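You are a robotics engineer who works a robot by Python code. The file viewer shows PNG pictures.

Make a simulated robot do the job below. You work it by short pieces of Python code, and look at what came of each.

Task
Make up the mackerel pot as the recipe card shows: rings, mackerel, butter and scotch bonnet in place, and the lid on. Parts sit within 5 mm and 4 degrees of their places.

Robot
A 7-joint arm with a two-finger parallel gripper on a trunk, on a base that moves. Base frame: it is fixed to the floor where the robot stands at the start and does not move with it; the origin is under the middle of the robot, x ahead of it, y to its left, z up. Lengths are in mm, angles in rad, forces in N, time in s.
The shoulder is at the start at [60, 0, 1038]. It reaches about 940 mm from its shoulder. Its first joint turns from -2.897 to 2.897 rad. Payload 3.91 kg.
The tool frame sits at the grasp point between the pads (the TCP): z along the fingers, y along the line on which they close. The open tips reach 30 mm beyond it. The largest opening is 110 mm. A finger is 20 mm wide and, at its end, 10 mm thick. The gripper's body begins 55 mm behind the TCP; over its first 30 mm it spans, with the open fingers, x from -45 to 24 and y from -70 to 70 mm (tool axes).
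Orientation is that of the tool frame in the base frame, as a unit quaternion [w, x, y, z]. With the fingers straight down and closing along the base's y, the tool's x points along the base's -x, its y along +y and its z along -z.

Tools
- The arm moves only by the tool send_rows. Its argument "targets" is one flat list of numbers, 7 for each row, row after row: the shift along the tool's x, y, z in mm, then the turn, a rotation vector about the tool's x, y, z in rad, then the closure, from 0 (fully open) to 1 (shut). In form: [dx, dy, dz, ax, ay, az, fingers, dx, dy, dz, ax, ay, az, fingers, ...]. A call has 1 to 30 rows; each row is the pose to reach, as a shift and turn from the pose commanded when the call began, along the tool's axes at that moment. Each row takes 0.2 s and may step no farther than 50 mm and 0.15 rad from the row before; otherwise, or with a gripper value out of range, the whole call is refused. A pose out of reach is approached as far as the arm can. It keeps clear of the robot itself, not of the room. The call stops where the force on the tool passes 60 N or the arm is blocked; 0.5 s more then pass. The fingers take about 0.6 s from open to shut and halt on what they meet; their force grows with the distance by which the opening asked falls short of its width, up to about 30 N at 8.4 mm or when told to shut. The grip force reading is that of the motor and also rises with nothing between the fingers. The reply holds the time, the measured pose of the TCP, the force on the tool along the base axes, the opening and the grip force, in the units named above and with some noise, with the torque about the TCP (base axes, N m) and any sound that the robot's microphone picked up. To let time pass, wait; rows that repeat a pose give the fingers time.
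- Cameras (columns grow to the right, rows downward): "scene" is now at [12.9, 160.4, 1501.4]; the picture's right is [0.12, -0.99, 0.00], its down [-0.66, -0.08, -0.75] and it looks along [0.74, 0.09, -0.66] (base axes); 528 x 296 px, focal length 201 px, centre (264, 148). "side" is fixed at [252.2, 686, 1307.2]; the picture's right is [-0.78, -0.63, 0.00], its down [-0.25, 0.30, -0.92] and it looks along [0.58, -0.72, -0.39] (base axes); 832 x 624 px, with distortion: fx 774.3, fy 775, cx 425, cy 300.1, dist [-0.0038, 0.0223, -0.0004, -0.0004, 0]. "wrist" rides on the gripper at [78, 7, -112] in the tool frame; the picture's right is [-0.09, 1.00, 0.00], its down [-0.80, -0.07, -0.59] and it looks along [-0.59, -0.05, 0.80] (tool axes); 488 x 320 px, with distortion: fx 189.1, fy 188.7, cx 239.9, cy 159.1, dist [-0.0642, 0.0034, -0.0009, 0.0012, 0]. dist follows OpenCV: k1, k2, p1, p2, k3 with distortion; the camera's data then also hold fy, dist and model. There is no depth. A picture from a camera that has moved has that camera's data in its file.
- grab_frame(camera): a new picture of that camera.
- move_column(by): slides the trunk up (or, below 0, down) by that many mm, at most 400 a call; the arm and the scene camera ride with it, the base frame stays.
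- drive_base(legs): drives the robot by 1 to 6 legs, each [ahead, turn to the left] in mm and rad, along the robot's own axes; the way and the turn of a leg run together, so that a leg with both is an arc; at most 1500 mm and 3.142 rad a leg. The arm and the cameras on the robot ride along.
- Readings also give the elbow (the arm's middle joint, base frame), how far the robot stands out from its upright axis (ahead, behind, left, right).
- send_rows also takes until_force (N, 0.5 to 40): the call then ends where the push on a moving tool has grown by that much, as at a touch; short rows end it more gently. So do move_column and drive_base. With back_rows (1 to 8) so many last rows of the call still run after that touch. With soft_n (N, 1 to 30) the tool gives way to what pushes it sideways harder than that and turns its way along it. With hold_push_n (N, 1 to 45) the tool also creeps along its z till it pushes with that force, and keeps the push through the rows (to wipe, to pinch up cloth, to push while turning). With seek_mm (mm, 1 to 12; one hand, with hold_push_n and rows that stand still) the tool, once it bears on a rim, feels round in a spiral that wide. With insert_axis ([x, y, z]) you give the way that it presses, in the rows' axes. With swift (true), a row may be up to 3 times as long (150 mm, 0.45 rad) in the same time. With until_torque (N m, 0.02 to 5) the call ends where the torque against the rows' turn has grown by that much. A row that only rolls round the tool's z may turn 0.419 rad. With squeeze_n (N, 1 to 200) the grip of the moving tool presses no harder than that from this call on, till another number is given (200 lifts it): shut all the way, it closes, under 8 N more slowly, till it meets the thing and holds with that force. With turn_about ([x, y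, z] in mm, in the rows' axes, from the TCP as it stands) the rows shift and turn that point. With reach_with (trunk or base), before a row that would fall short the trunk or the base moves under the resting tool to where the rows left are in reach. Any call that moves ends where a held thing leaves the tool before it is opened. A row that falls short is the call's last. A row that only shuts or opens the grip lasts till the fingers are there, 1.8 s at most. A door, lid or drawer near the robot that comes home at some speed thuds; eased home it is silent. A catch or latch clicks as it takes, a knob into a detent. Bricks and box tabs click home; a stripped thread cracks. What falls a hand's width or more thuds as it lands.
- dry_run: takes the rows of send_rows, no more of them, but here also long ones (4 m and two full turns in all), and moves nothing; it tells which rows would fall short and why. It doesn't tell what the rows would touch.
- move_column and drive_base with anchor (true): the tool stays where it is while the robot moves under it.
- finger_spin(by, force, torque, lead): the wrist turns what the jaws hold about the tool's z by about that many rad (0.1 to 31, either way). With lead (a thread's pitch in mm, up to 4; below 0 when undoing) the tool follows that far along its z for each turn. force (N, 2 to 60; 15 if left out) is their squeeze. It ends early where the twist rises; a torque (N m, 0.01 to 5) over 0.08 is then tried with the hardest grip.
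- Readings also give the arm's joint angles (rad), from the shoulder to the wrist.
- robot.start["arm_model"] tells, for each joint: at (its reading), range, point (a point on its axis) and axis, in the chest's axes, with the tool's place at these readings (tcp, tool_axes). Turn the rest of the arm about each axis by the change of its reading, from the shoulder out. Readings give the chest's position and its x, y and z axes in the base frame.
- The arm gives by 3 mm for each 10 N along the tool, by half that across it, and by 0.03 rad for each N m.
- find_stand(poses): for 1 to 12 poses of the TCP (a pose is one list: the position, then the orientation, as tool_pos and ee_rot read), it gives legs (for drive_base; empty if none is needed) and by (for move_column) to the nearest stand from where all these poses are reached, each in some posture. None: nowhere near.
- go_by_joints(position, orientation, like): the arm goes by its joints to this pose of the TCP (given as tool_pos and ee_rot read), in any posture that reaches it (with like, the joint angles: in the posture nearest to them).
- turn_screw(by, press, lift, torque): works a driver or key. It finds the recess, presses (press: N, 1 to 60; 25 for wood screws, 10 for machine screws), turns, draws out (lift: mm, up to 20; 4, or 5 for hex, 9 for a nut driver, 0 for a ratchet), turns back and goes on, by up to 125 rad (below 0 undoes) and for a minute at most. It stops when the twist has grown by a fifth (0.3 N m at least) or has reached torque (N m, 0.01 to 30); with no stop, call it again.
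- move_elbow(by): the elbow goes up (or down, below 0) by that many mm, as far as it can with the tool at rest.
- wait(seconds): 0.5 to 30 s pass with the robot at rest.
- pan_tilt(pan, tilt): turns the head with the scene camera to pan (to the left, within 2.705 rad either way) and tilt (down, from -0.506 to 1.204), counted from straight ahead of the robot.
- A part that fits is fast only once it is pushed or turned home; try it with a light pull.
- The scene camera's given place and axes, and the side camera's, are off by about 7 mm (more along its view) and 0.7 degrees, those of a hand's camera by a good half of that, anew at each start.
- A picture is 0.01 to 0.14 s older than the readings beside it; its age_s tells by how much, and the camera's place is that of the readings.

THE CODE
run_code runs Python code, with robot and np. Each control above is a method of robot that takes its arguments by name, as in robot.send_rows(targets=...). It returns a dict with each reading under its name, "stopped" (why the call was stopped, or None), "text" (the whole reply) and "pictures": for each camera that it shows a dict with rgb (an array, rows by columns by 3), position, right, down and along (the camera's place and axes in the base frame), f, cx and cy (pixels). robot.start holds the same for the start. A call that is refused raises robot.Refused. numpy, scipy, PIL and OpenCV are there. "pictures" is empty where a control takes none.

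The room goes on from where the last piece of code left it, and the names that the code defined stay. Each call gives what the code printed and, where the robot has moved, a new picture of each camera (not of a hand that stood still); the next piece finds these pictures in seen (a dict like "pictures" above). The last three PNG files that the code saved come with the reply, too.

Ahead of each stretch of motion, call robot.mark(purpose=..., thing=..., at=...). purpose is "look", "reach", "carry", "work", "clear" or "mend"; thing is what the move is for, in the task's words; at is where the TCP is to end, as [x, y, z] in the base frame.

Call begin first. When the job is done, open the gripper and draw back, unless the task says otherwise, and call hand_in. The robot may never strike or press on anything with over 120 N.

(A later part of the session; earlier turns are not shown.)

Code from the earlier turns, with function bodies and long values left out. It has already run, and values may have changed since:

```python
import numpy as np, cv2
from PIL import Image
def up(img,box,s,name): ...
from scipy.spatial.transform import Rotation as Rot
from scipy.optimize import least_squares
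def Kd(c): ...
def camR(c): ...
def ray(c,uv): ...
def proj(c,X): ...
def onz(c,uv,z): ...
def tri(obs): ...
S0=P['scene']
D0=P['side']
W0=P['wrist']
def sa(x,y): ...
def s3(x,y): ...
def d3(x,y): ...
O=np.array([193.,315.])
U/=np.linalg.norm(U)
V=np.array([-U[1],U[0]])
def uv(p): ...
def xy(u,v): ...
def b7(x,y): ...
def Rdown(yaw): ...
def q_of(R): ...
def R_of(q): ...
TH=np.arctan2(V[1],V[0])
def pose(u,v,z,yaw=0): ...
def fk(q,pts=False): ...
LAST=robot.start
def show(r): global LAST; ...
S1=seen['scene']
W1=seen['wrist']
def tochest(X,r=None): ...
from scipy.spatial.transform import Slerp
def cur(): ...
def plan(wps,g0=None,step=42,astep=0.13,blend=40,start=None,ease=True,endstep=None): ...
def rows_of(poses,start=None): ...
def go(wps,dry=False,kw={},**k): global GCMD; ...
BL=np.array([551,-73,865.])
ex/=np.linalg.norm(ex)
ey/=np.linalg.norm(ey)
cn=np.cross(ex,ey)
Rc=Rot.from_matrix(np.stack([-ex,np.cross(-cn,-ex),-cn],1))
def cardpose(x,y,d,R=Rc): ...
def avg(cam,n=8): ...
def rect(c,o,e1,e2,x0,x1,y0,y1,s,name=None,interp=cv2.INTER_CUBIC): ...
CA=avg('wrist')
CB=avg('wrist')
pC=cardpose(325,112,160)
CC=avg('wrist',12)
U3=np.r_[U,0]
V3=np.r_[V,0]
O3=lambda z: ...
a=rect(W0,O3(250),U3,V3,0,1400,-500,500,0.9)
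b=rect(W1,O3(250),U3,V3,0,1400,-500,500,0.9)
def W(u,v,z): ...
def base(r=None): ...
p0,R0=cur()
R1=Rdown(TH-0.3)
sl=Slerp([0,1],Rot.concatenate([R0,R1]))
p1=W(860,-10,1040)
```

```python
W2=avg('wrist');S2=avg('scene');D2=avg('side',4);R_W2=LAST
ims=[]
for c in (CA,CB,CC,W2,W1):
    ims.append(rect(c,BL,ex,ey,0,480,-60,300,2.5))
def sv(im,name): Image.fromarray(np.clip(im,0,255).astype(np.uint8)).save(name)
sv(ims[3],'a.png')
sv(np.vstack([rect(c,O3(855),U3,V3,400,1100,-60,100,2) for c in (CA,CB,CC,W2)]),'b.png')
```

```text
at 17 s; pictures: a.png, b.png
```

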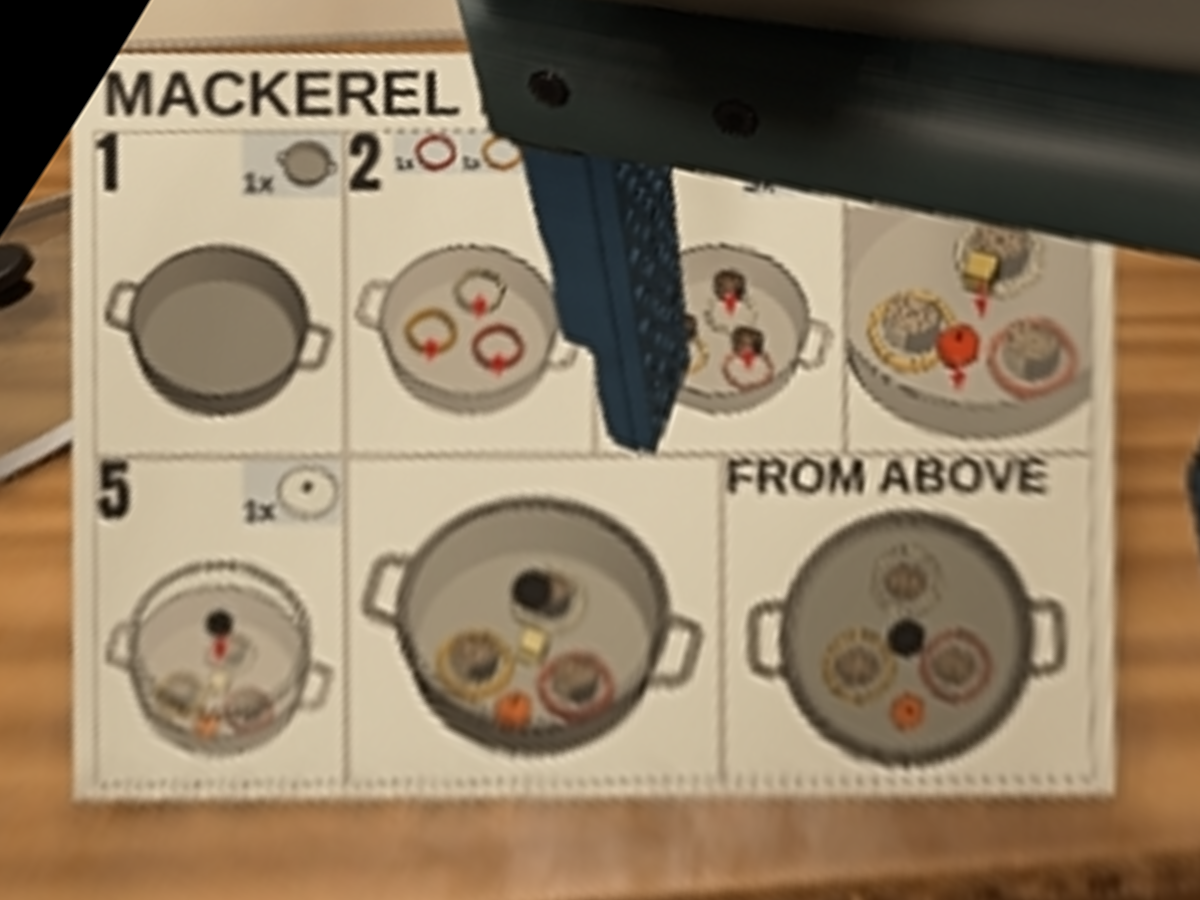

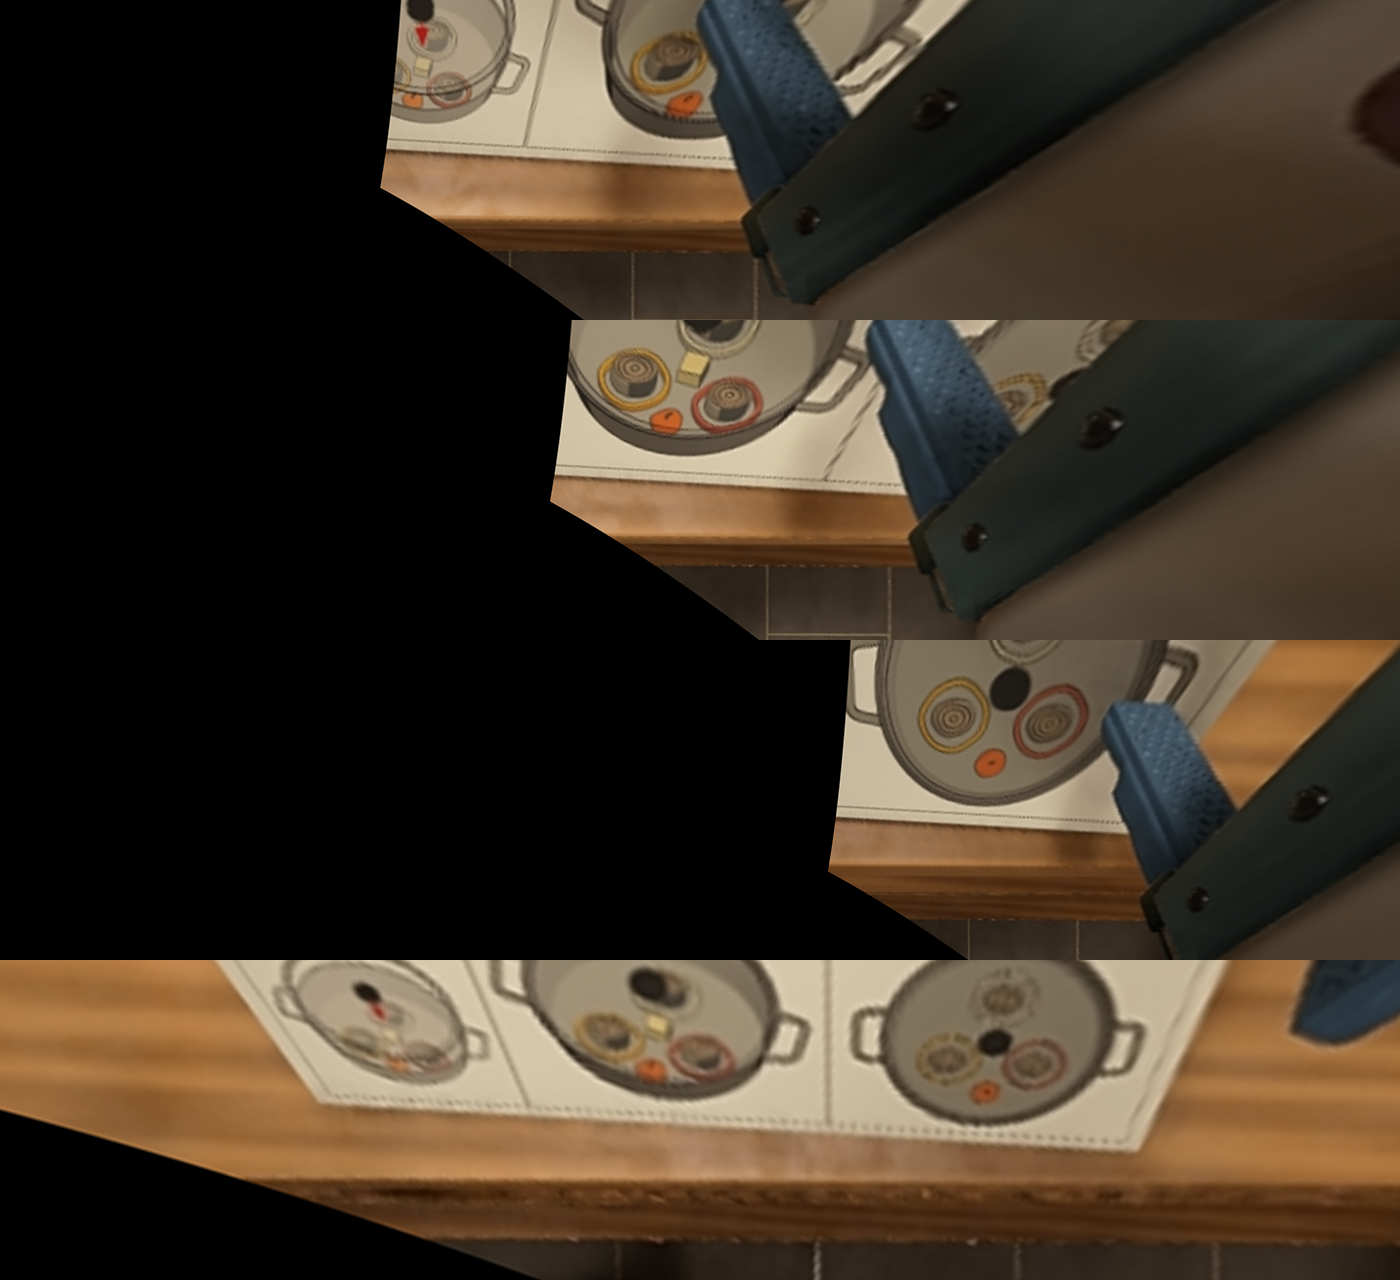

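```python
def corr(c,x):
    """x: rotvec (cam frame), shift (cam frame)"""
    R=camR(c);d=dict(c);d['position']=c['position']+R@np.array(x[3:6]);R2=R@Rot.from_rotvec(x[:3]).as_matrix()
    d['right'],d['down'],d['along']=R2.T;return d
def cp(x,y,d=0): return BL+ex*x+ey*y+cn*d
cBL,cBR,cTL,cTR=cp(29.5,-19.5),cp(445.5,-17.5),cp(29,278),cp(445.5,275)
def s6(x,y): return (220+x/6-.42,50+y/6-.42)
obs=[('s',S0,'BL',sa(478,866)),('s',S0,'BR',sa(926,641)),('s',S0,'TL',sa(402,363)),('s',S0,'TR',sa(898,207)),
('s',S1,'BL',s6(455,1005)),('s',S1,'BR',s6(918,667)),('s',S1,'TL',s6(310,510)),('s',S1,'TR',s6(885,230)),
('d',D0,'BL',d3(1226,895)),('d',D0,'TL',d3(872,247)),('d',D0,'TR',d3(844,57)),
('s',S0,'knob',(266.5,158)),('s',S1,'knob',s3(609,579)),('d',D0,'knob',(439,447)),
('s',S0,'butter',sa(685,192)),('s',S1,'butter',s6(705,139)),('d',D0,'butter',b7(279,420)),
('s',S0,'bonnet',sa(745,198)),('s',S1,'bonnet',s6(763,144)),('d',D0,'bonnet',b7(436,382)),
('s',S0,'white',sa(764,186)),('s',S1,'white',s6(783,126)),('d',D0,'white',b7(400,358)),
('s',S1,'red',s6(827,178)),('d',D0,'red',b7(667,402)),('s',S1,'yellow',s6(783,232)),('d',D0,'yellow',b7(745,503)),
('s',S1,'green',s6(727,181)),('d',D0,'green',b7(468,474)),
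('s',S1,'m1',s6(868,140)),('d',D0,'m1',b7(657,315)),('s',S1,'m2',s6(915,163)),('d',D0,'m2',b7(824,312)),('s',S1,'m3',s6(666,191)),('d',D0,'m3',b7(380,515)),
('s',S0,'cb',sa(277,672)),('s',S1,'cb',s6(257,770)),('d',D0,'cb',d3(744,889)),
('s',S0,'fr',s3(1454,316)),('s',S1,'fr',s3(1391,264)),('d',D0,'fr',d3(930,183)),
('s',S0,'bl',s3(510,449)),('s',S1,'bl',s3(232,555)),
]
names=sorted({o[2] for o in obs});prior=dict(BL=cBL,BR=cBR,TL=cTL,TR=cTR)
X0={n:tri([(o[1],o[3]) for o in obs if o[2]==n])[0] for n in names}
def res(x):
    cs={'s':x[:6],'d':x[6:12]};Xs=dict(zip(names,x[12:].reshape(-1,3)));r=[]
    for k,c,n,p in obs: r+=list((proj(corr(c,cs[k]),Xs[n])[0]-p)/0.6)
    for n in prior: r+=list((Xs[n]-prior[n])/2.5)
    for n in ('cb','fr','bl'): r.append((Xs[n][2]-850)/3)
    for k in cs: r+=list(cs[k][:3]/0.01)+list(cs[k][3:]/6)
    return np.array(r)
s=least_squares(res,np.r_[np.zeros(12),np.concatenate([X0[n] for n in names])],x_scale='jac')
print(s.cost,s.x[:12]);XS=s.x[:6];XD=s.x[6:12]
PT=dict(zip(names,s.x[12:].reshape(-1,3)))
for n in names: print(n,PT[n],uv(PT[n]))
print(s.fun[:2*len(obs)].round(1))
```

```text
10.64624988040126 [-0.001  0.017 -0.001  4.568  3.494 -7.027  0.003  0.002  0.007  3.002  3.843  3.073]
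BL [ 560.177 -102.898  848.376] [555.43   30.917]
BR [ 795.699 -444.759  849.706] [969.769   5.19 ]
TL [ 683.552  -17.389 1106.695] [564.311 180.764]
TR [ 917.686 -360.871 1107.173] [979.07  152.945]
bl [680.719 674.697 848.801] [ 18.067 605.744]
bonnet [1449.141 -511.589  874.559] [1425.702  478.031]
butter [1463.781 -456.81   871.315] [1391.641  523.362]
cb [715.873   6.096 845.517] [565.786 220.689]
fr [ 1344.98  -1185.88    848.736] [1891.902  -20.141]
green [1388.957 -463.242  865.192] [1350.515  460.525]
knob [623.995 200.851 897.838] [355.849 268.623]
m1 [1457.1   -624.004  873.364] [1519.057  414.902]
m2 [1409.986 -654.477  875.36 ] [1513.949  359.024]
m3 [1355.237 -392.414  873.835] [1273.977  477.716]
red [1401.117 -566.933  864.186] [1439.6    406.086]
white [1504.514 -550.862  865.879] [1490.781  497.353]
yellow [1304.312 -494.791  863.349] [1323.086  374.456]
[ 0.7 -0.4 -0.2 -0.2  0.2  0.2  0.3 -0.  -0.4  0.8  0.3 -0.2 -0.1  0.6  0.3  0.  -0.2  0.  -0.1 -0.1 -0.1  0.7  0.1 -0.7 -0.  -0.2  0.1  0.2  0.3
  0.4 -0.2 -0.1 -0.  -0.1  0.3  0.5 -0.2 -0.2 -0.  -0.1  0.3  0.2 -0.3 -0.3  0.   0.   0.   0.  -0.  -0.  -0.  -0.   0.   0.   0.1  0.5 -0.1 -0.1
  0.1  0.5 -0.1 -0.1  0.1  0.3 -0.1 -0.1  0.1  0.3 -0.1 -0.1 -0.1 -0.2 -0.8 -0.4  0.3 -0.3 -0.1 -0.9 -0.3 -0.1  0.4  0.1  0.2 -1.  -0.1  0.6]
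at 17 s; pictures: none, as the robot has not moved
```

```python
def simlegs(b,legs,n=40):
    b=np.array(b,float);out=[b.copy()]
    for d,a in legs:
        for i in range(n):
            h=b[2]+a/n/2;b+=[d/n*np.cos(h),d/n*np.sin(h),a/n];out.append(b.copy())
    return np.array(out)
FP=np.array([[x,s*217] for x in np.linspace(-254,250,30) for s in(1,-1)]+[[x,s*258] for x in np.linspace(-110,110,9) for s in(1,-1)]+[[x,y] for x in(-254,250) for y in np.linspace(-217,217,20)])
def clear(path):
    m1=m2=1e9
    for u,v,h in path:
        q=FP@np.array([[np.cos(h),np.sin(h)],[-np.sin(h),np.cos(h)]])+[u,v]
        m1=min(m1,34-q[:,1].max());m2=min(m2,np.hypot(np.maximum(1360-q[:,0],0),np.maximum(q[:,1]+415,0)).min())
    return round(m1,1),round(m2,1)
b0=base();goal=np.array([1088,-240,np.pi/2-0.004])
def mk(x,r1,r2):
    be,d=x;return [[r1*(b0[2]+be),-(b0[2]+be)],[d,0],[r2*(goal[2]+be),goal[2]+be]]
for r1 in(100,200):
  for r2 in (260,300):
    s=least_squares(lambda x:simlegs(b0,mk(x,r1,r2))[-1,:2]-goal[:2],[0.6,200]);L=mk(s.x,r1,r2);print(r1,r2,np.array(L).round(3).tolist(),clear(simlegs(b0,L)))
# cabinet corner by head camera, too
S2c=corr(S2,XS);S1c=corr(S1,XS);S0c=corr(S0,XS)
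print(uv(onz(S1c,s3(1226,738),0)),uv(onz(corr(D0,XD),(722,505),0)),uv(onz(W1,s3(720,447),0)),uv(onz(W0,s3(398,375),0)))
print(tri([(corr(D0,XD),(769,176)),(W2,(50,56))]))
# pot
Dc=corr(D0,XD)
for z in (925,935,945): print(z,uv(onz(Dc,[d3(50,610),d3(622,580),d3(330,698),d3(360,487)],z)).ravel(),uv(onz(S1c,[s6(92,450),s6(280,330),s6(270,570)],z)).ravel())
sv(np.hstack([rect(c,O3(932),U3,V3,480,880,200,600,1.2) for c in (Dc,S1c,S2c)]),'a.png')
```

```text
100 260 [[65.822, -0.658], [326.903, 0.0], [536.789, 2.065]] (np.float64(23.1), np.float64(25.5))
100 300 [[89.537, -0.895], [203.378, 0.0], [690.517, 2.302]] (np.float64(23.1), np.float64(24.3))
200 260 [[148.575, -0.743], [227.647, 0.0], [558.799, 2.149]] (np.float64(23.1), np.float64(22.2))
200 300 [[231.964, -1.16], [0.06, 0.0], [769.853, 2.566]] (np.float64(11.9), np.float64(11.1))
[[1367.621 -422.326]] [[1437.592 -489.695]] [[1355.013 -426.814]] [[1361.162 -419.212]]
(array([ 663.12 , -634.567, 1002.616]), [array([-43.4, -10. ]), array([-16.1, -62.8])])
925 [667.145 515.339 701.368 269.452 575.769 384.543 826.246 398.   ] [605.703 454.997 795.402 481.981 633.252 291.242]
935 [642.742 508.909 676.058 269.536 553.787 381.577 797.628 394.678] [600.401 445.124 786.764 471.634 627.465 284.25 ]
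945 [618.34  502.478 650.749 269.619 531.805 378.612 769.011 391.356] [595.099 435.252 778.125 461.287 621.679 277.257]
at 17 s; pictures: a.png
```

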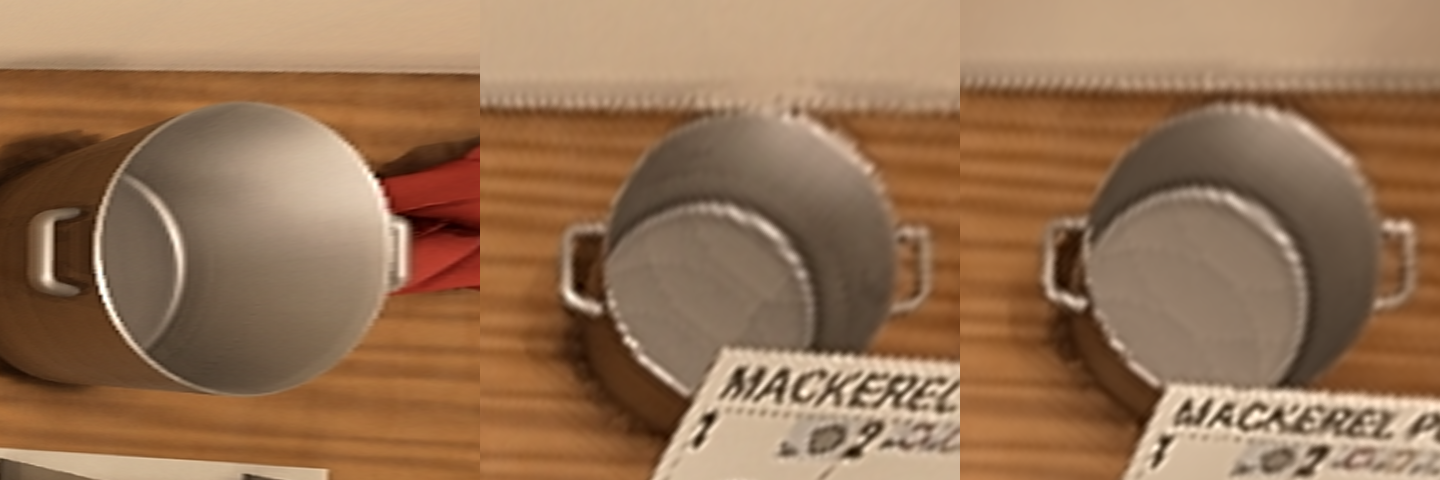

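```python
def fromchest(x,y,z):
    return np.array(LAST['chest position'])+np.array(LAST['chest axes']).T@np.array([x,y,z])
hd=base()[2]+TH-np.pi/2
r=go([(fromchest(470,-100,0),Rdown(hd-0.2),0.15)])
L=[[66,-0.658],[327,0],[260*0.6,0.6]]
print(simlegs(base(),L)[-1])
r=show(robot.drive_base(legs=L));print(base())
```

```text
t 19.7 stopped None | tcp [ 453.  -540.1 1159.5] uv [ 833.239 -323.279] | F [0.4, -0.4, 0.2] w 93.4 gf 0.2
   base uv [ 356.463 -303.193] head rel u 0.1625 chest [174.4, -148.0, 1158.3] [ 352.782 -300.432] out [526.0, 254.0, 283.0, 258.0] q [-0.361, 0.241, -0.695, 1.958, 0.187, 1.007, -0.222] elbow [321.4, -254.8, 1522.3] snd []
[ 854.714 -497.54     0.102]
t 25.4 stopped None | tcp [  593.5 -1071.   1160.2] uv [1337.65  -540.453] | F [0.1, -0.6, 0.0] w 93.4 gf 0.0
   base uv [ 856.188 -493.939] head rel u 0.1145 chest [334.9, -665.1, 1158.1] [ 858.682 -493.353] out [527.0, 252.0, 282.0, 258.0] q [-0.36, 0.243, -0.695, 1.955, 0.185, 1.009, -0.222] elbow [478.4, -778.0, 1521.5] snd []
[ 858.682 -493.353    0.115]
at 25 s; pictures: scene, wrist, side
```

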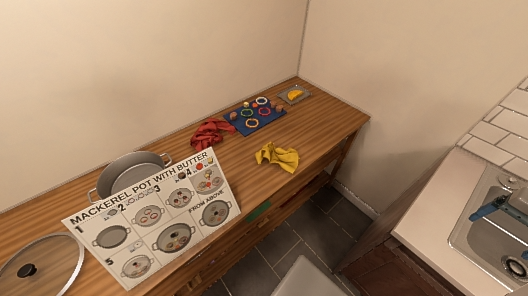

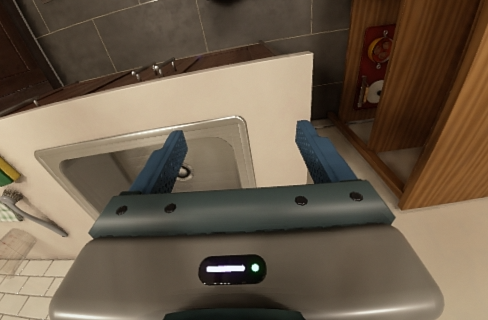

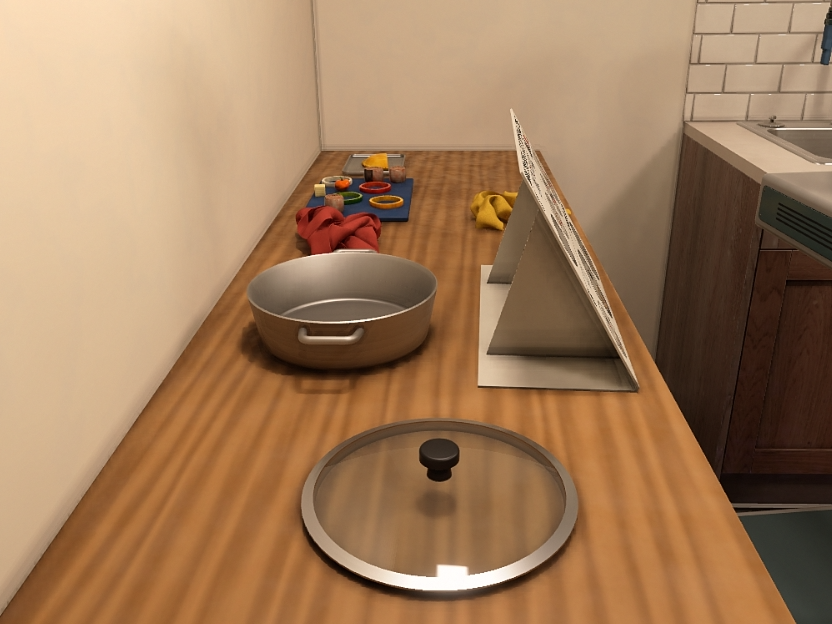

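```python
W3=avg('wrist',4);S3=avg('scene',4);D3=avg('side',2);S3c=corr(S3,XS)
Image.fromarray(W3['rgb']).resize((488*3,320*3),Image.BICUBIC).save('a.png')
Image.fromarray(S3['rgb']).resize((528*3,296*3),Image.BICUBIC).save('b.png')
X,e=tri([(W3,(313,54)),(S3c,(391,233)),(Dc,(769,176))]);print('counter corner',X,uv(X),e)
print('cab foot',uv(onz(S3c,(337,272),0)))
for z in(120,150,200): print('shelf edge',z,uv(onz(W3,[(352,2),(338,115)],z)).ravel(),uv(onz(W0,[s3(1040,98),s3(500,555)],z)).ravel(),uv(onz(W1,[s3(1072,0),s3(890,555)],z)).ravel())
b0=base()
for gu in (1080,1088,1095):
    goal=np.array([gu,-242,np.pi/2-0.004]);a=goal[2]-b0[2]
    def mk(x): return [[x[0],0],[x[1],a]]
    s=least_squares(lambda x:simlegs(b0,mk(x))[-1,:2]-goal[:2],[0,380]);L=mk(s.x);print(gu,L,clear(simlegs(b0,L)))
```

```text
counter corner [ 679.991 -974.414  913.255] [1315.05  -412.786] [array([-0.4, -4. ]), array([ 1.6, -1.8]), array([-0.4,  1.8])]
cab foot [[1397.396 -439.04 ]]
shelf edge 120 [1245.644   32.443 1850.163   25.257] [  59.77    46.235 1551.141   37.637] [ 435.022   36.416 1580.098   32.816]
shelf edge 150 [1246.014   17.833 1834.766   10.835] [  69.907   35.767 1519.185   27.412] [ 439.145   21.828 1551.862   18.33 ]
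shelf edge 200 [1246.631   -6.517 1809.104  -13.203] [  86.804   18.321 1465.925   10.37 ] [ 446.016   -2.485 1504.801   -5.814]
1080 [[np.float64(-3.900743435998203), 0], [np.float64(369.3676508646284), np.float64(1.4513409226698104)]] (np.float64(25.1), np.float64(28.4))
1088 [[np.float64(5.084819108170048), 0], [np.float64(367.8492262530976), np.float64(1.4513409226698104)]] (np.float64(25.1), np.float64(21.0))
1095 [[np.float64(12.947186334332146), 0], [np.float64(366.5206047177686), np.float64(1.4513409226698104)]] (np.float64(25.1), np.float64(15.3))
at 25 s; pictures: a.png, b.png
```

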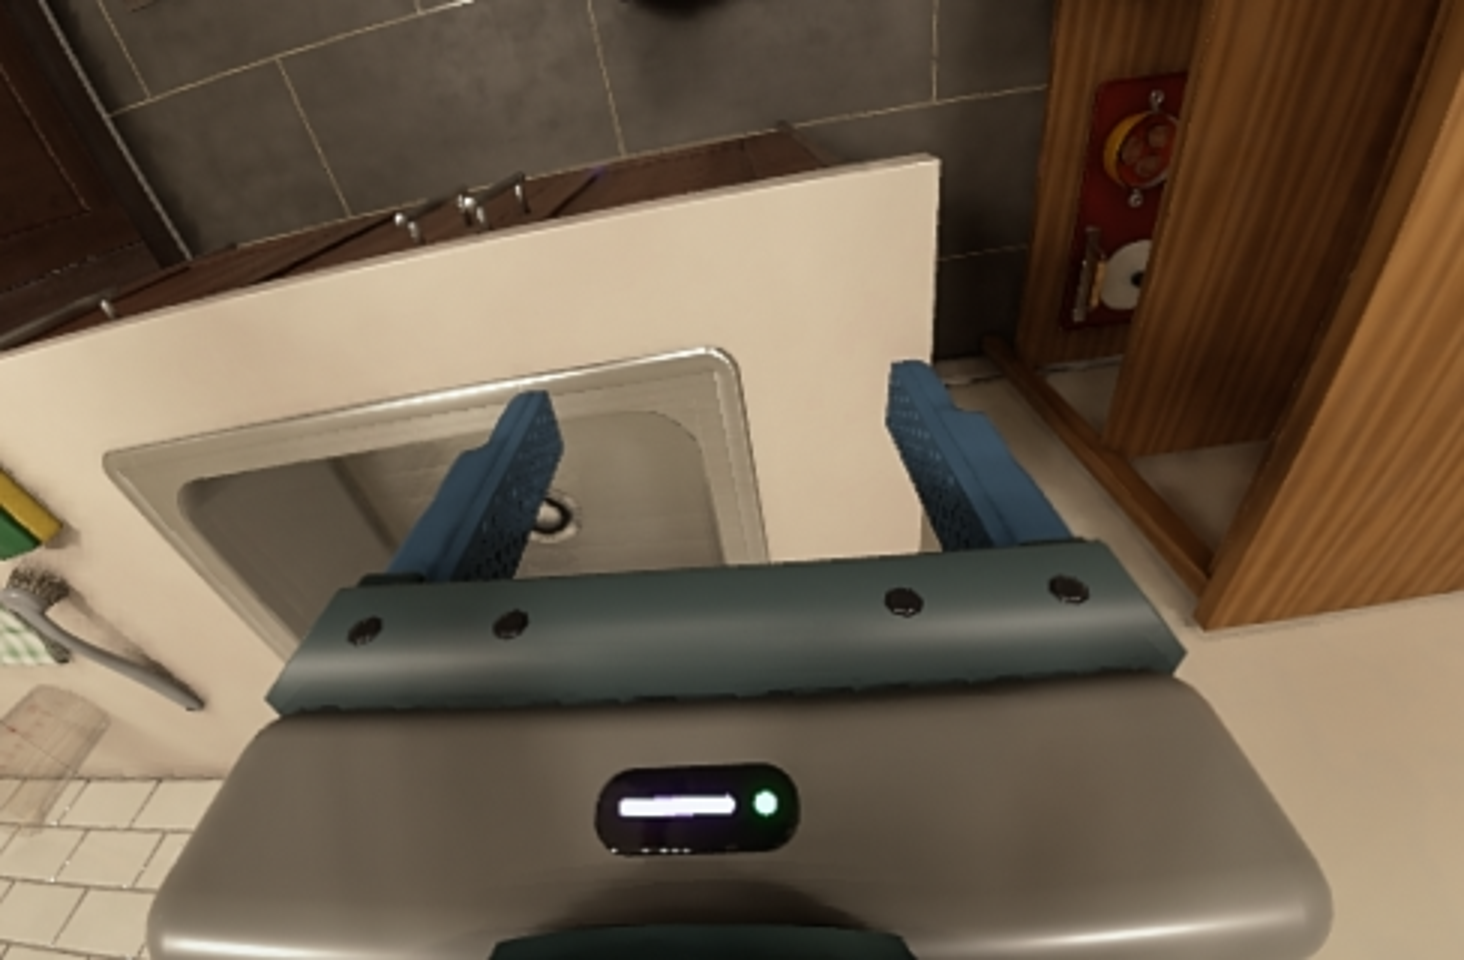

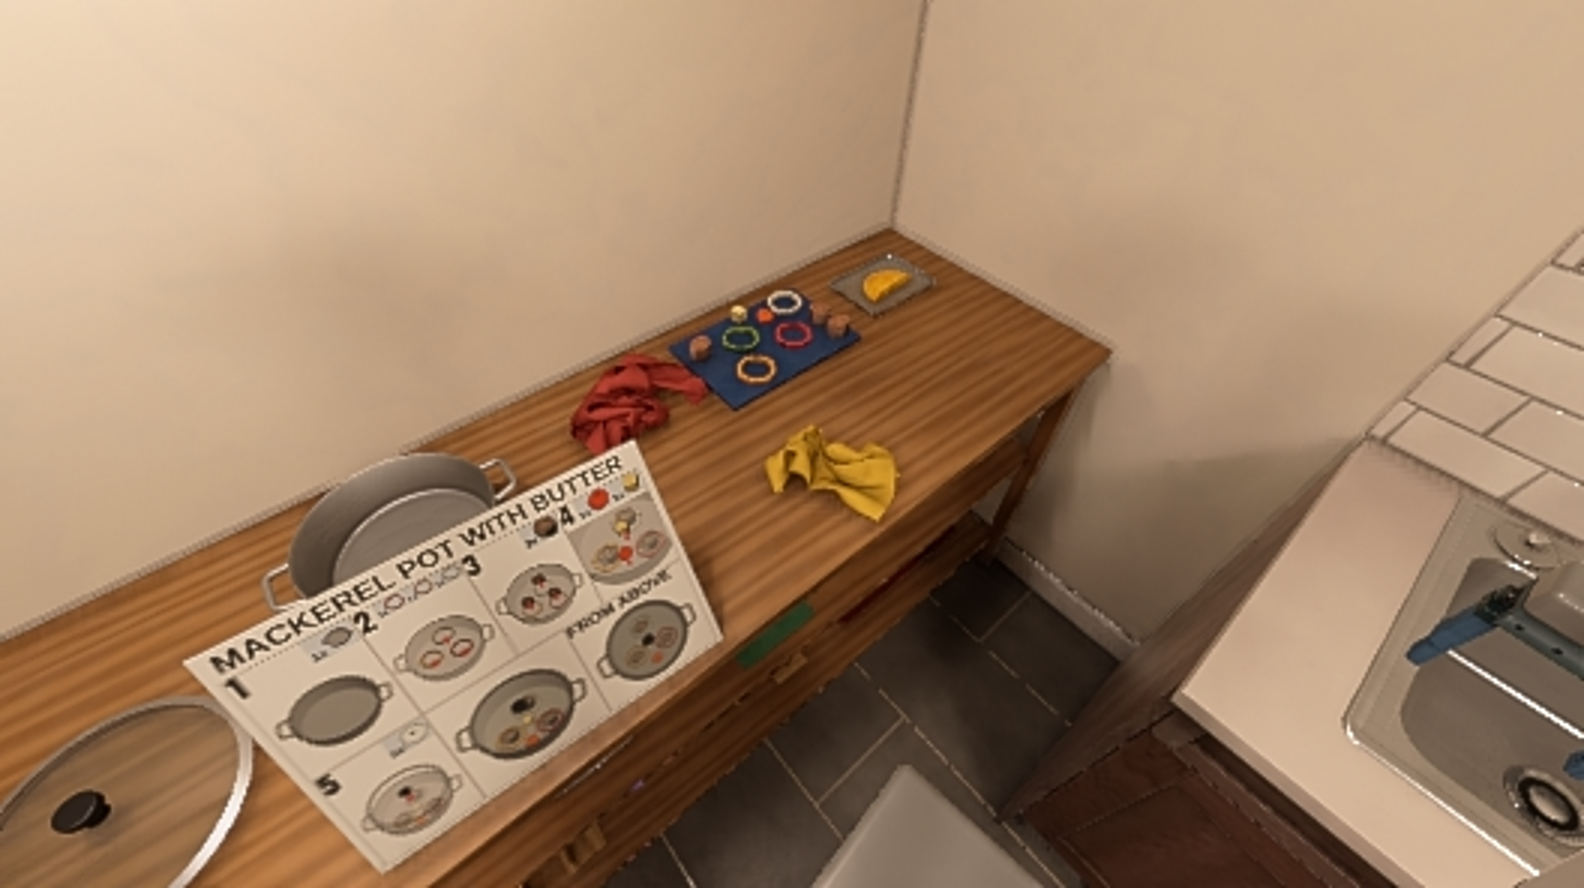

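```python
X,e=tri([(W3,s3(939,160)),(S3c,s3(1181,689)),(Dc,(770,176))]);print('counter corner',X,uv(X),e)
print('foot',uv(onz(W3,s3(783,124),0)),uv(onz(S3c,s3(1000,820),0)))
D2c=corr(D2,XD);S2c=corr(S2,XS)
X2,e=tri([(S2c,(302,255)),(D2c,(762,296))]);print(tochest(X2,R_W2),X2,e)
d=np.linalg.norm(X2[:2]-D2c['position'][:2]);v=ray(D2c,(750,366))[0];print('chest bottom',D2c['position'][2]+v[2]/np.linalg.norm(v[:2])*d)
D3c=corr(D3,XD);X3,e=tri([(S3c,(302,255)),(D3c,(765,174))]);print(tochest(X3),e)
path=simlegs(base(),[[364,1.451]]);print(path[-1],clear(path))
cc=uv(X);m=1e9
for u,v,h in path:
    q=np.array([[np.cos(h),np.sin(h)],[-np.sin(h),np.cos(h)]])@(cc-[u,v]);m=min(m,np.hypot(max(q[0]-165,0),max(-q[1]-235,0)))
print('chest-corner gap in plan',m)
```

```text
counter corner [ 681.884 -978.077  916.654] [1319.1   -413.558] [array([ 0.1, -0.1]), array([0.6, 0.9]), array([-1.6, -0.3])]
foot [[1361.097 -421.11 ]] [[1371.343 -424.403]]
[ 167.953  212.959 -162.578] [ 442.234 -105.467  995.891] [array([0. , 0.1]), array([-0.4, -0.1])]
chest bottom 915.0276256538064
[ 164.697  210.394 -159.377] [array([0.2, 0.8]), array([-1.2, -0.3])]
[1080.654 -245.237    1.566] (np.float64(28.3), np.float64(26.6))
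chest-corner gap in plan 4.174711610235789
at 25 s; pictures: none, as the robot has not moved
```

```python
CH=np.array([[x,-232] for x in np.linspace(-250,175,30)]+[[175,y] for y in np.linspace(-232,0,10)])
def chestgap(path):
    m=1e9
    for u,v,h in path:
        q=CH@np.array([[np.cos(h),np.sin(h)],[-np.sin(h),np.cos(h)]])+[u,v]
        m=min(m,np.hypot(np.maximum(1317-q[:,0],0),np.maximum(q[:,1]+412,0)).min())
    return round(m,1)
b0=base();goal=np.array([1082,-244,np.pi/2-0.004]);A=goal[2]-b0[2]
best=[]
for r1 in(60,120,180):
  for r2 in(160,190,220):
    def mk(x): return [[r1*x[0],x[0]],[x[1],0],[r2*(A-x[0]),A-x[0]]]
    s=least_squares(lambda x:simlegs(b0,mk(x))[-1,:2]-goal[:2],[0.7,80]);L=mk(s.x);p=simlegs(b0,L)
    print(r1,r2,np.array(L).round(3).tolist(),clear(p),chestgap(p))
```

```text
60 160 [[35.2, 0.587], [176.58, 0.0], [138.348, 0.865]] (np.float64(20.9), np.float64(36.9)) 0.5
60 190 [[30.97, 0.516], [144.955, 0.0], [177.683, 0.935]] (np.float64(25.8), np.float64(21.5)) 1.2
60 220 [[24.473, 0.408], [104.131, 0.0], [229.559, 1.043]] (np.float64(27.1), np.float64(24.3)) 2.2
120 160 [[78.704, 0.656], [146.481, 0.0], [127.275, 0.795]] (np.float64(20.9), np.float64(38.3)) 3.7
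120 190 [[69.901, 0.583], [120.248, 0.0], [165.078, 0.869]] (np.float64(25.8), np.float64(25.4)) 3.0
120 220 [[56.031, 0.467], [86.383, 0.0], [216.571, 0.984]] (np.float64(27.1), np.float64(24.1)) 3.4
180 160 [[138.574, 0.77], [108.318, 0.0], [109.038, 0.681]] (np.float64(20.9), np.float64(38.2)) 3.7
180 190 [[125.053, 0.695], [88.92, 0.0], [143.755, 0.757]] (np.float64(25.8), np.float64(37.2)) 2.2
180 220 [[102.791, 0.571], [63.879, 0.0], [193.661, 0.88]] (np.float64(27.1), np.float64(24.0)) 1.5
at 25 s; pictures: none, as the robot has not moved
```

```python
CH=np.array([[x,-218] for x in np.linspace(-250,175,60)]+[[175,y] for y in np.linspace(-218,0,10)])
goal=np.array([1076,-246,np.pi/2-0.004]);r1,r2=180,190
s=least_squares(lambda x:simlegs(b0,mk(x))[-1,:2]-goal[:2],[0.7,80]);L=np.array(mk(s.x)).round(3).tolist();p=simlegs(b0,L)
print(L,clear(p),chestgap(p))
if chestgap(p)>18 and min(clear(p))>20:
    r=show(robot.drive_base(legs=L));print(base());print(r['text'])
```

```text
[[131.447, 0.73], [83.743, 0.0], [137.005, 0.721]] (np.float64(27.8), np.float64(42.2)) 23.7
t 30.4 stopped None | tcp [1095.9 -468.5 1158.9] uv [1173.755  226.718] | F [0.0, -0.1, 0.4] w 93.4 gf 0.1
   base uv [1068.368 -247.32 ] head rel u 1.5735 chest [663.8, -680.6, 1158.4] [1073.898 -244.16 ] out [527.0, 257.0, 282.0, 258.0] q [-0.358, 0.243, -0.693, 1.955, 0.187, 1.009, -0.223] elbow [798.4, -552.3, 1518.8] snd []
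[1073.898 -244.16     1.574]
time: 30.4
tool_pos: [1095.9, -468.5, 1158.9]
ee_rot: [-0.001, -0.234, 0.972, 0.001]
contact_force: [0.0, -0.1, 0.4]
moment: [0.03, -0.02, -0.02]
gripper_width: 93.4
gripper_force: 0.1
joint angles: [-0.358, 0.243, -0.693, 1.955, 0.187, 1.009, -0.223]
elbow: [798.4, -552.3, 1518.8]
trunk travel left (down, up): [-603.0, 7.0]
robot x, y, heading: [657.9, -678.2, 0.668]
stands out: [527.0, 257.0, 282.0, 258.0]
chest position: [663.8, -680.6, 1158.4]
chest axes: [[0.7845, 0.6201, 0.0002], [-0.6201, 0.7845, 0.0002], [0.0, -0.0003, 1.0]]
head pan, tilt: [0.749, 0.85]
at 30 s; pictures: scene, wrist, side
```

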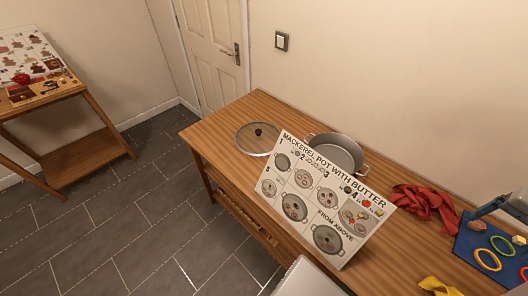

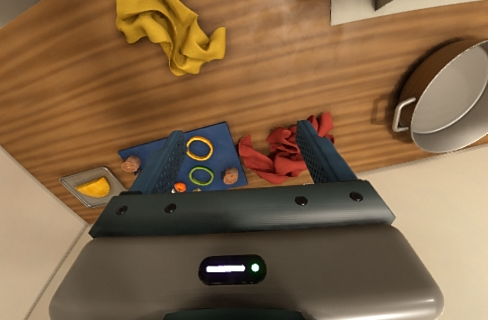

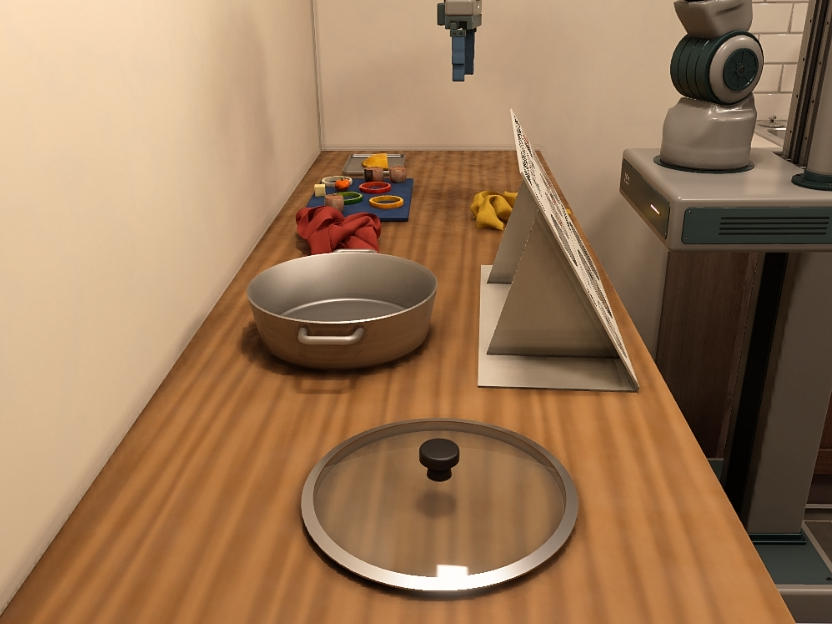

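```python
W4=avg('wrist',6);D4=avg('side',3);R_W4=LAST
robot.mark(purpose='look',thing='rings, mackerel and pot',at=LAST['tool_pos'])
r=show(robot.pan_tilt(pan=-0.2,tilt=0.85))
S4=avg('scene',8);S4c=corr(S4,XS)
sv(np.vstack([rect(c,O3(866),U3,V3,1200,1600,290,590,2.2) for c in (S4c,W4)]),'a.png')
```

```text
t 32.1 stopped None | tcp [1095.8 -468.  1158.8] uv [1173.299  226.948] | F [-0.4, 0.0, -0.7] w 93.4 gf 0.0
   base uv [1068.368 -247.32 ] head rel u 1.5735 chest [663.8, -680.3, 1158.4] [1073.662 -243.975] out [527.0, 257.0, 258.0, 258.0] q [-0.358, 0.243, -0.693, 1.955, 0.187, 1.009, -0.222] elbow [798.4, -552.3, 1518.8] snd []
at 32 s; pictures: scene, wrist, side, a.png
```

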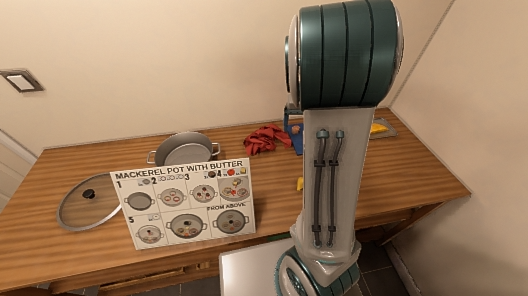

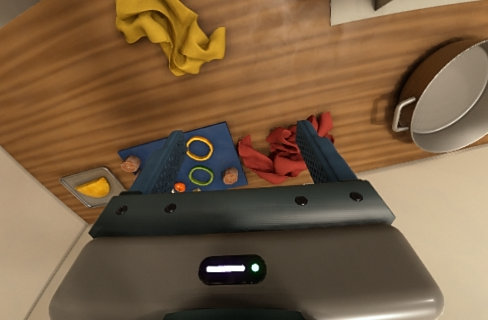

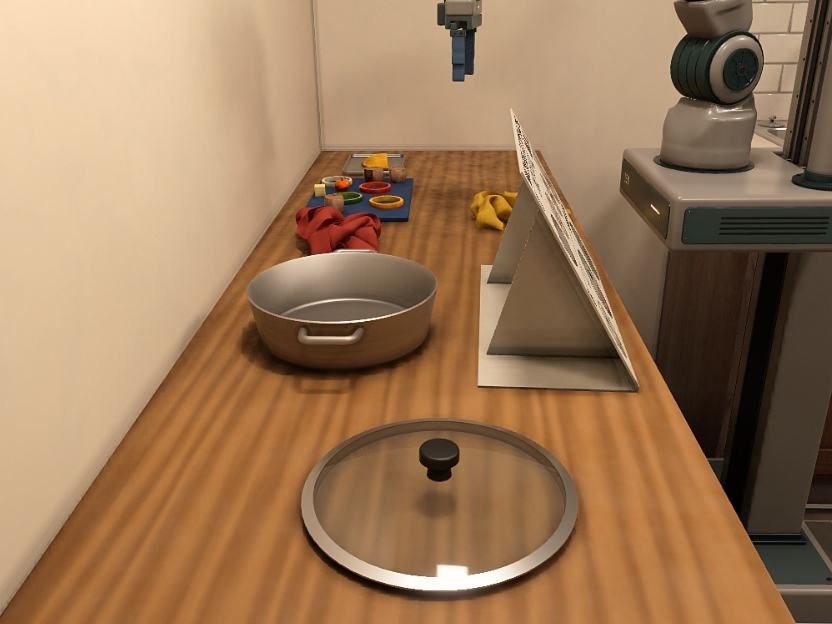

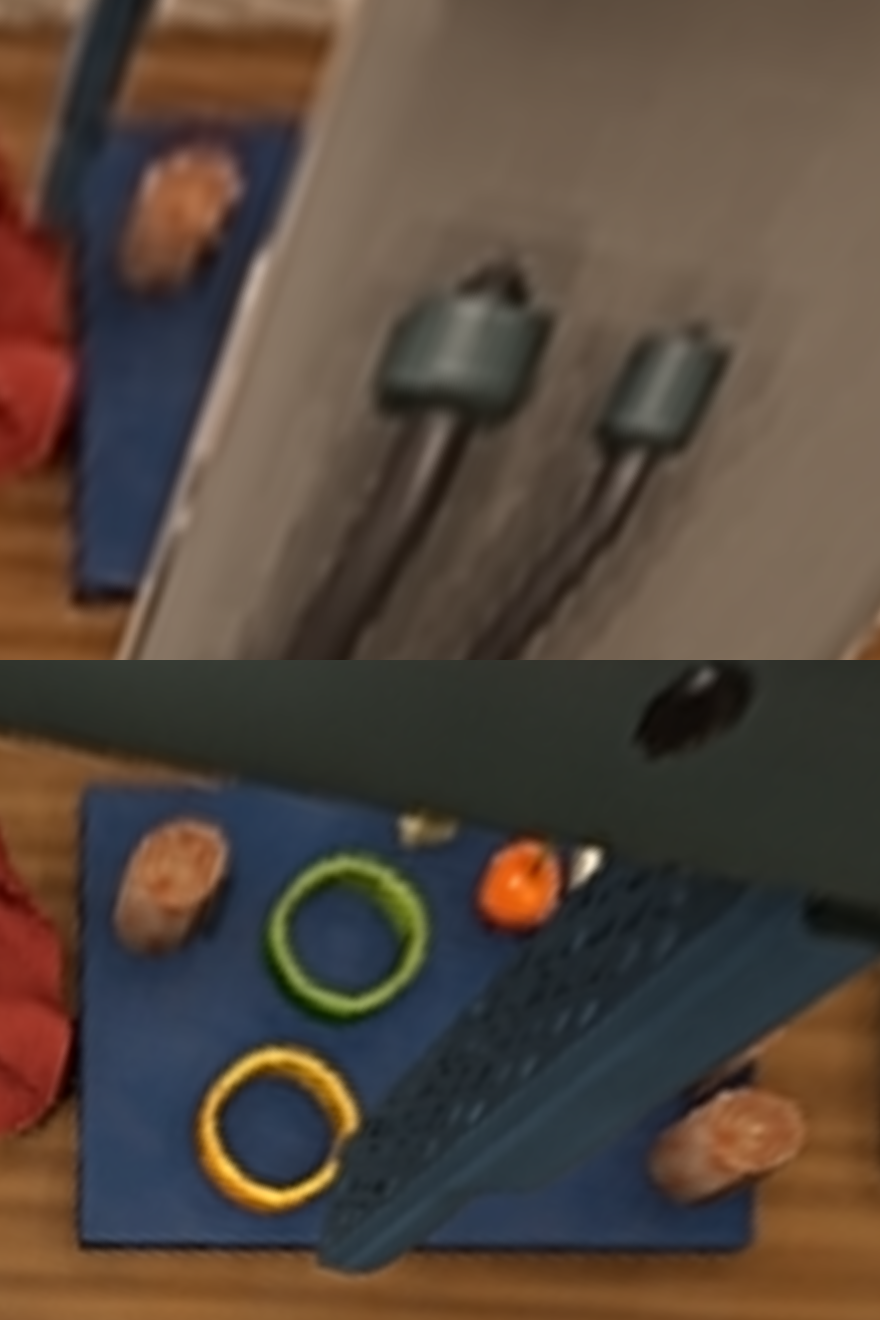

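```python
def Rt(yaw,lean=0):
    # yaw: from facing the table (deg, ccw); lean (deg): finger tips point away from the camera side
    return Rdown(TH+np.radians(yaw))*Rot.from_euler('y',-np.radians(lean))
print(Rt(0,20).apply([0,0,1])@V3)
VIEWS=[]
def snap(tag,n=8):
    c=avg('wrist',n);c['tag']=tag;c['r']={k:v for k,v in LAST.items() if k!='pictures'};c['side']=avg('side',3);VIEWS.append(c);return c
robot.mark(purpose='reach',thing='red ring',at=[float(x) for x in W(1440,406,892)])
r=go([(W(1440,406,965),Rt(-45),0.2)])
c=snap('pre red')
rect(c,O3(868),U3,V3,1220,1580,310,570,3.5,'a.png');
```

```text
0.34202014332566877
t 35.0 stopped None | tcp [1401.4 -567.9  963.6] uv [1440.535  405.711] | F [-0.3, -0.3, -0.5] w 87.9 gf 0.1
   base uv [1068.447 -247.382] head rel u 1.5735 chest [664.1, -680.4, 1158.0] [1073.926 -243.8  ] out [706.0, 257.0, 258.0, 426.0] q [0.328, 1.21, -0.613, 0.862, 0.614, 1.211, -0.021] elbow [1061.1, -542.6, 1261.6] snd []
at 35 s; pictures: scene, wrist, side, a.png
```

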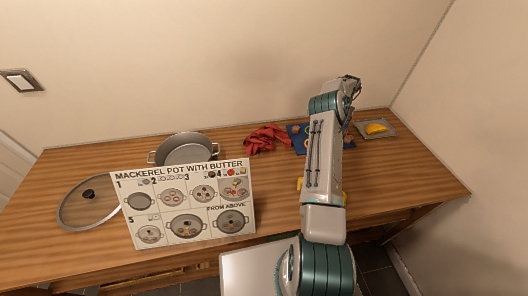

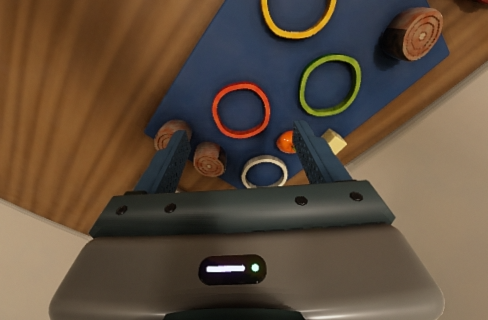

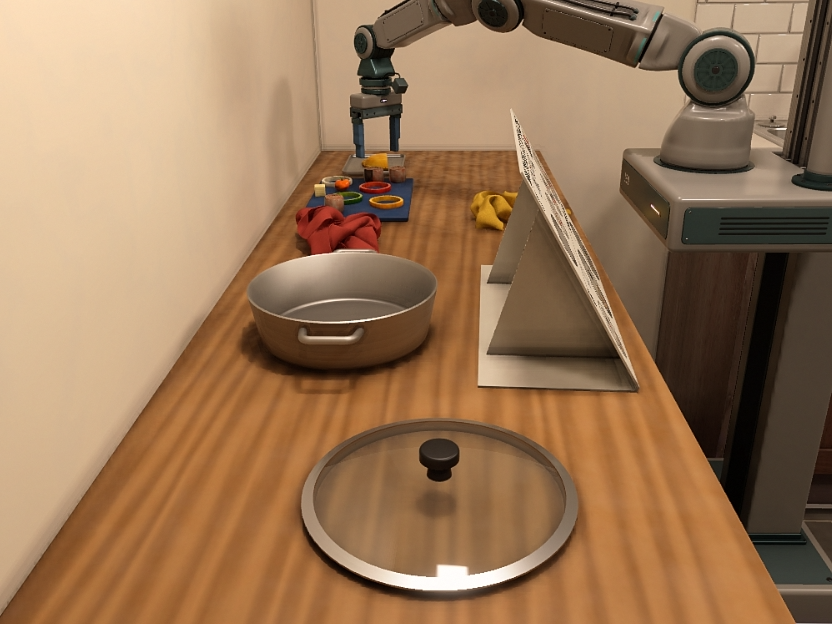

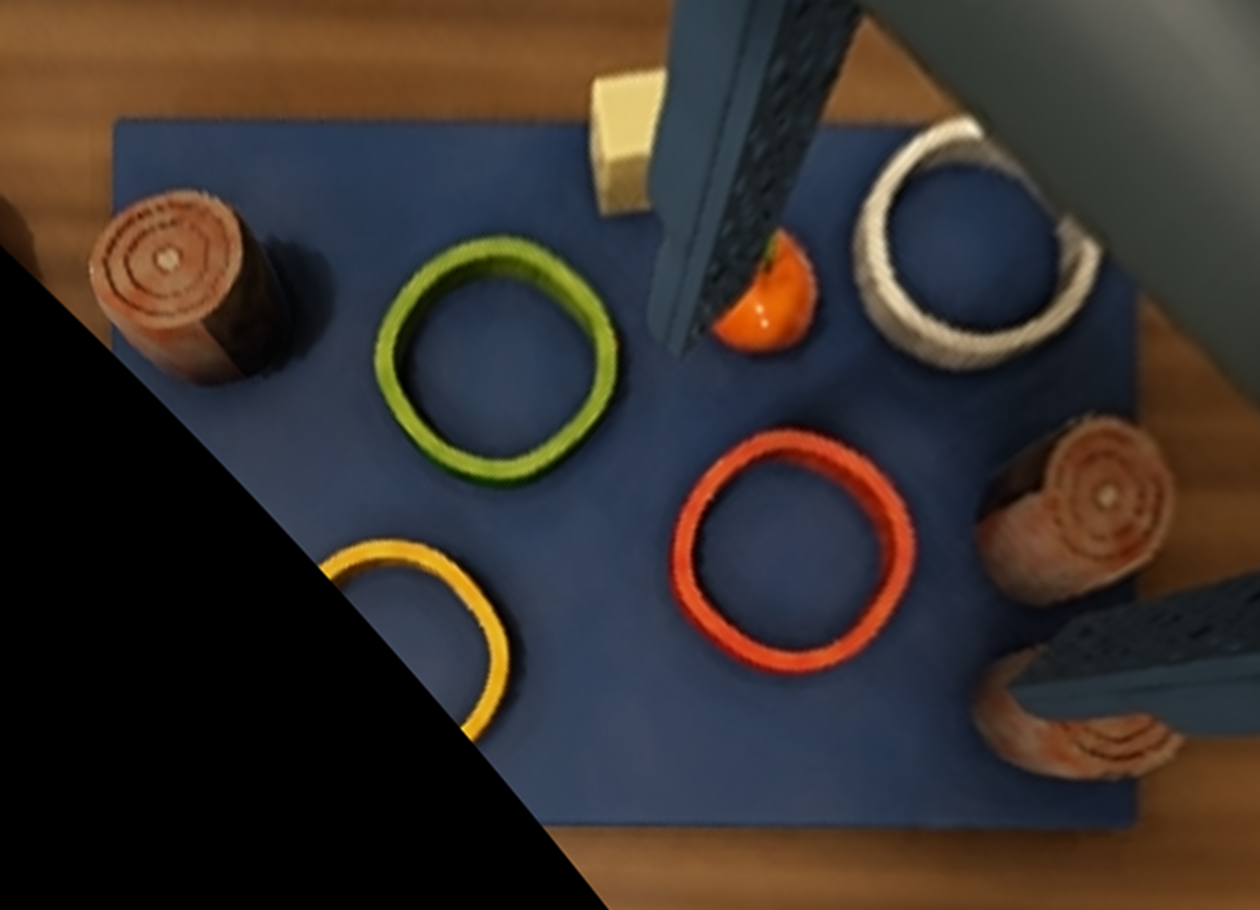

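```python
from PIL import ImageDraw
def toolcam(c,r):
    R=R_of(r['ee_rot']);d=dict(c);d['position']=R.inv().apply(c['position']-np.array(r['tool_pos']))
    for k in('right','down','along'): d[k]=R.inv().apply(c[k])
    return d
for cc,rr in ((W0,robot.start),(W2,R_W2),(W4,R_W4),(c,c['r'])):
    t=toolcam(cc,rr);print(t['position'],t['right'].round(4),t['down'].round(4),t['along'].round(4))
TC=toolcam(W0,robot.start)
def zoom(cam,box,s,pts=(),gain=1,col=(255,255,0)):
    x0,y0,x1,y1=box
    im=Image.fromarray(np.clip(cam.get('rgbf',cam['rgb'])[y0:y1,x0:x1]*float(gain),0,255).astype(np.uint8)).resize(((x1-x0)*s,(y1-y0)*s),Image.BICUBIC);d=ImageDraw.Draw(im)
    for p in pts:
        x,y=(p[0]-x0+.5)*s,(p[1]-y0+.5)*s;d.ellipse([x-1.5,y-1.5,x+1.5,y+1.5],fill=col)
    return np.array(im)
def fpts(w): return np.array([[x,s*(w/2+t),30] for s in(-1,1) for x in(10,-10) for t in(0,10)])
rowsI=[]
for cc,w in ((CB,110.1),(W2,93.4),(W3,93.4)):
    pp=proj(TC,fpts(w));rowsI.append(np.hstack([zoom(cc,(140,120,200,160),10,pp,1.5),zoom(cc,(285,112,345,152),10,pp,1.5)]))
sv(np.vstack(rowsI),'a.png')
```

```text
[  79.226    7.1   -112.742] [-0.088  0.996 -0.002] [-0.799 -0.072 -0.597] [-0.595 -0.051  0.802]
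[  79.155    6.406 -111.816] [-0.086  0.996  0.001] [-0.801 -0.068 -0.595] [-0.593 -0.052  0.804]
[  77.653    7.306 -111.768] [-0.09   0.996  0.   ] [-0.801 -0.072 -0.594] [-0.592 -0.054  0.804]
[  77.507    6.871 -112.831] [-0.088  0.996 -0.   ] [-0.802 -0.071 -0.594] [-0.591 -0.052  0.805]
at 35 s; pictures: a.png
```

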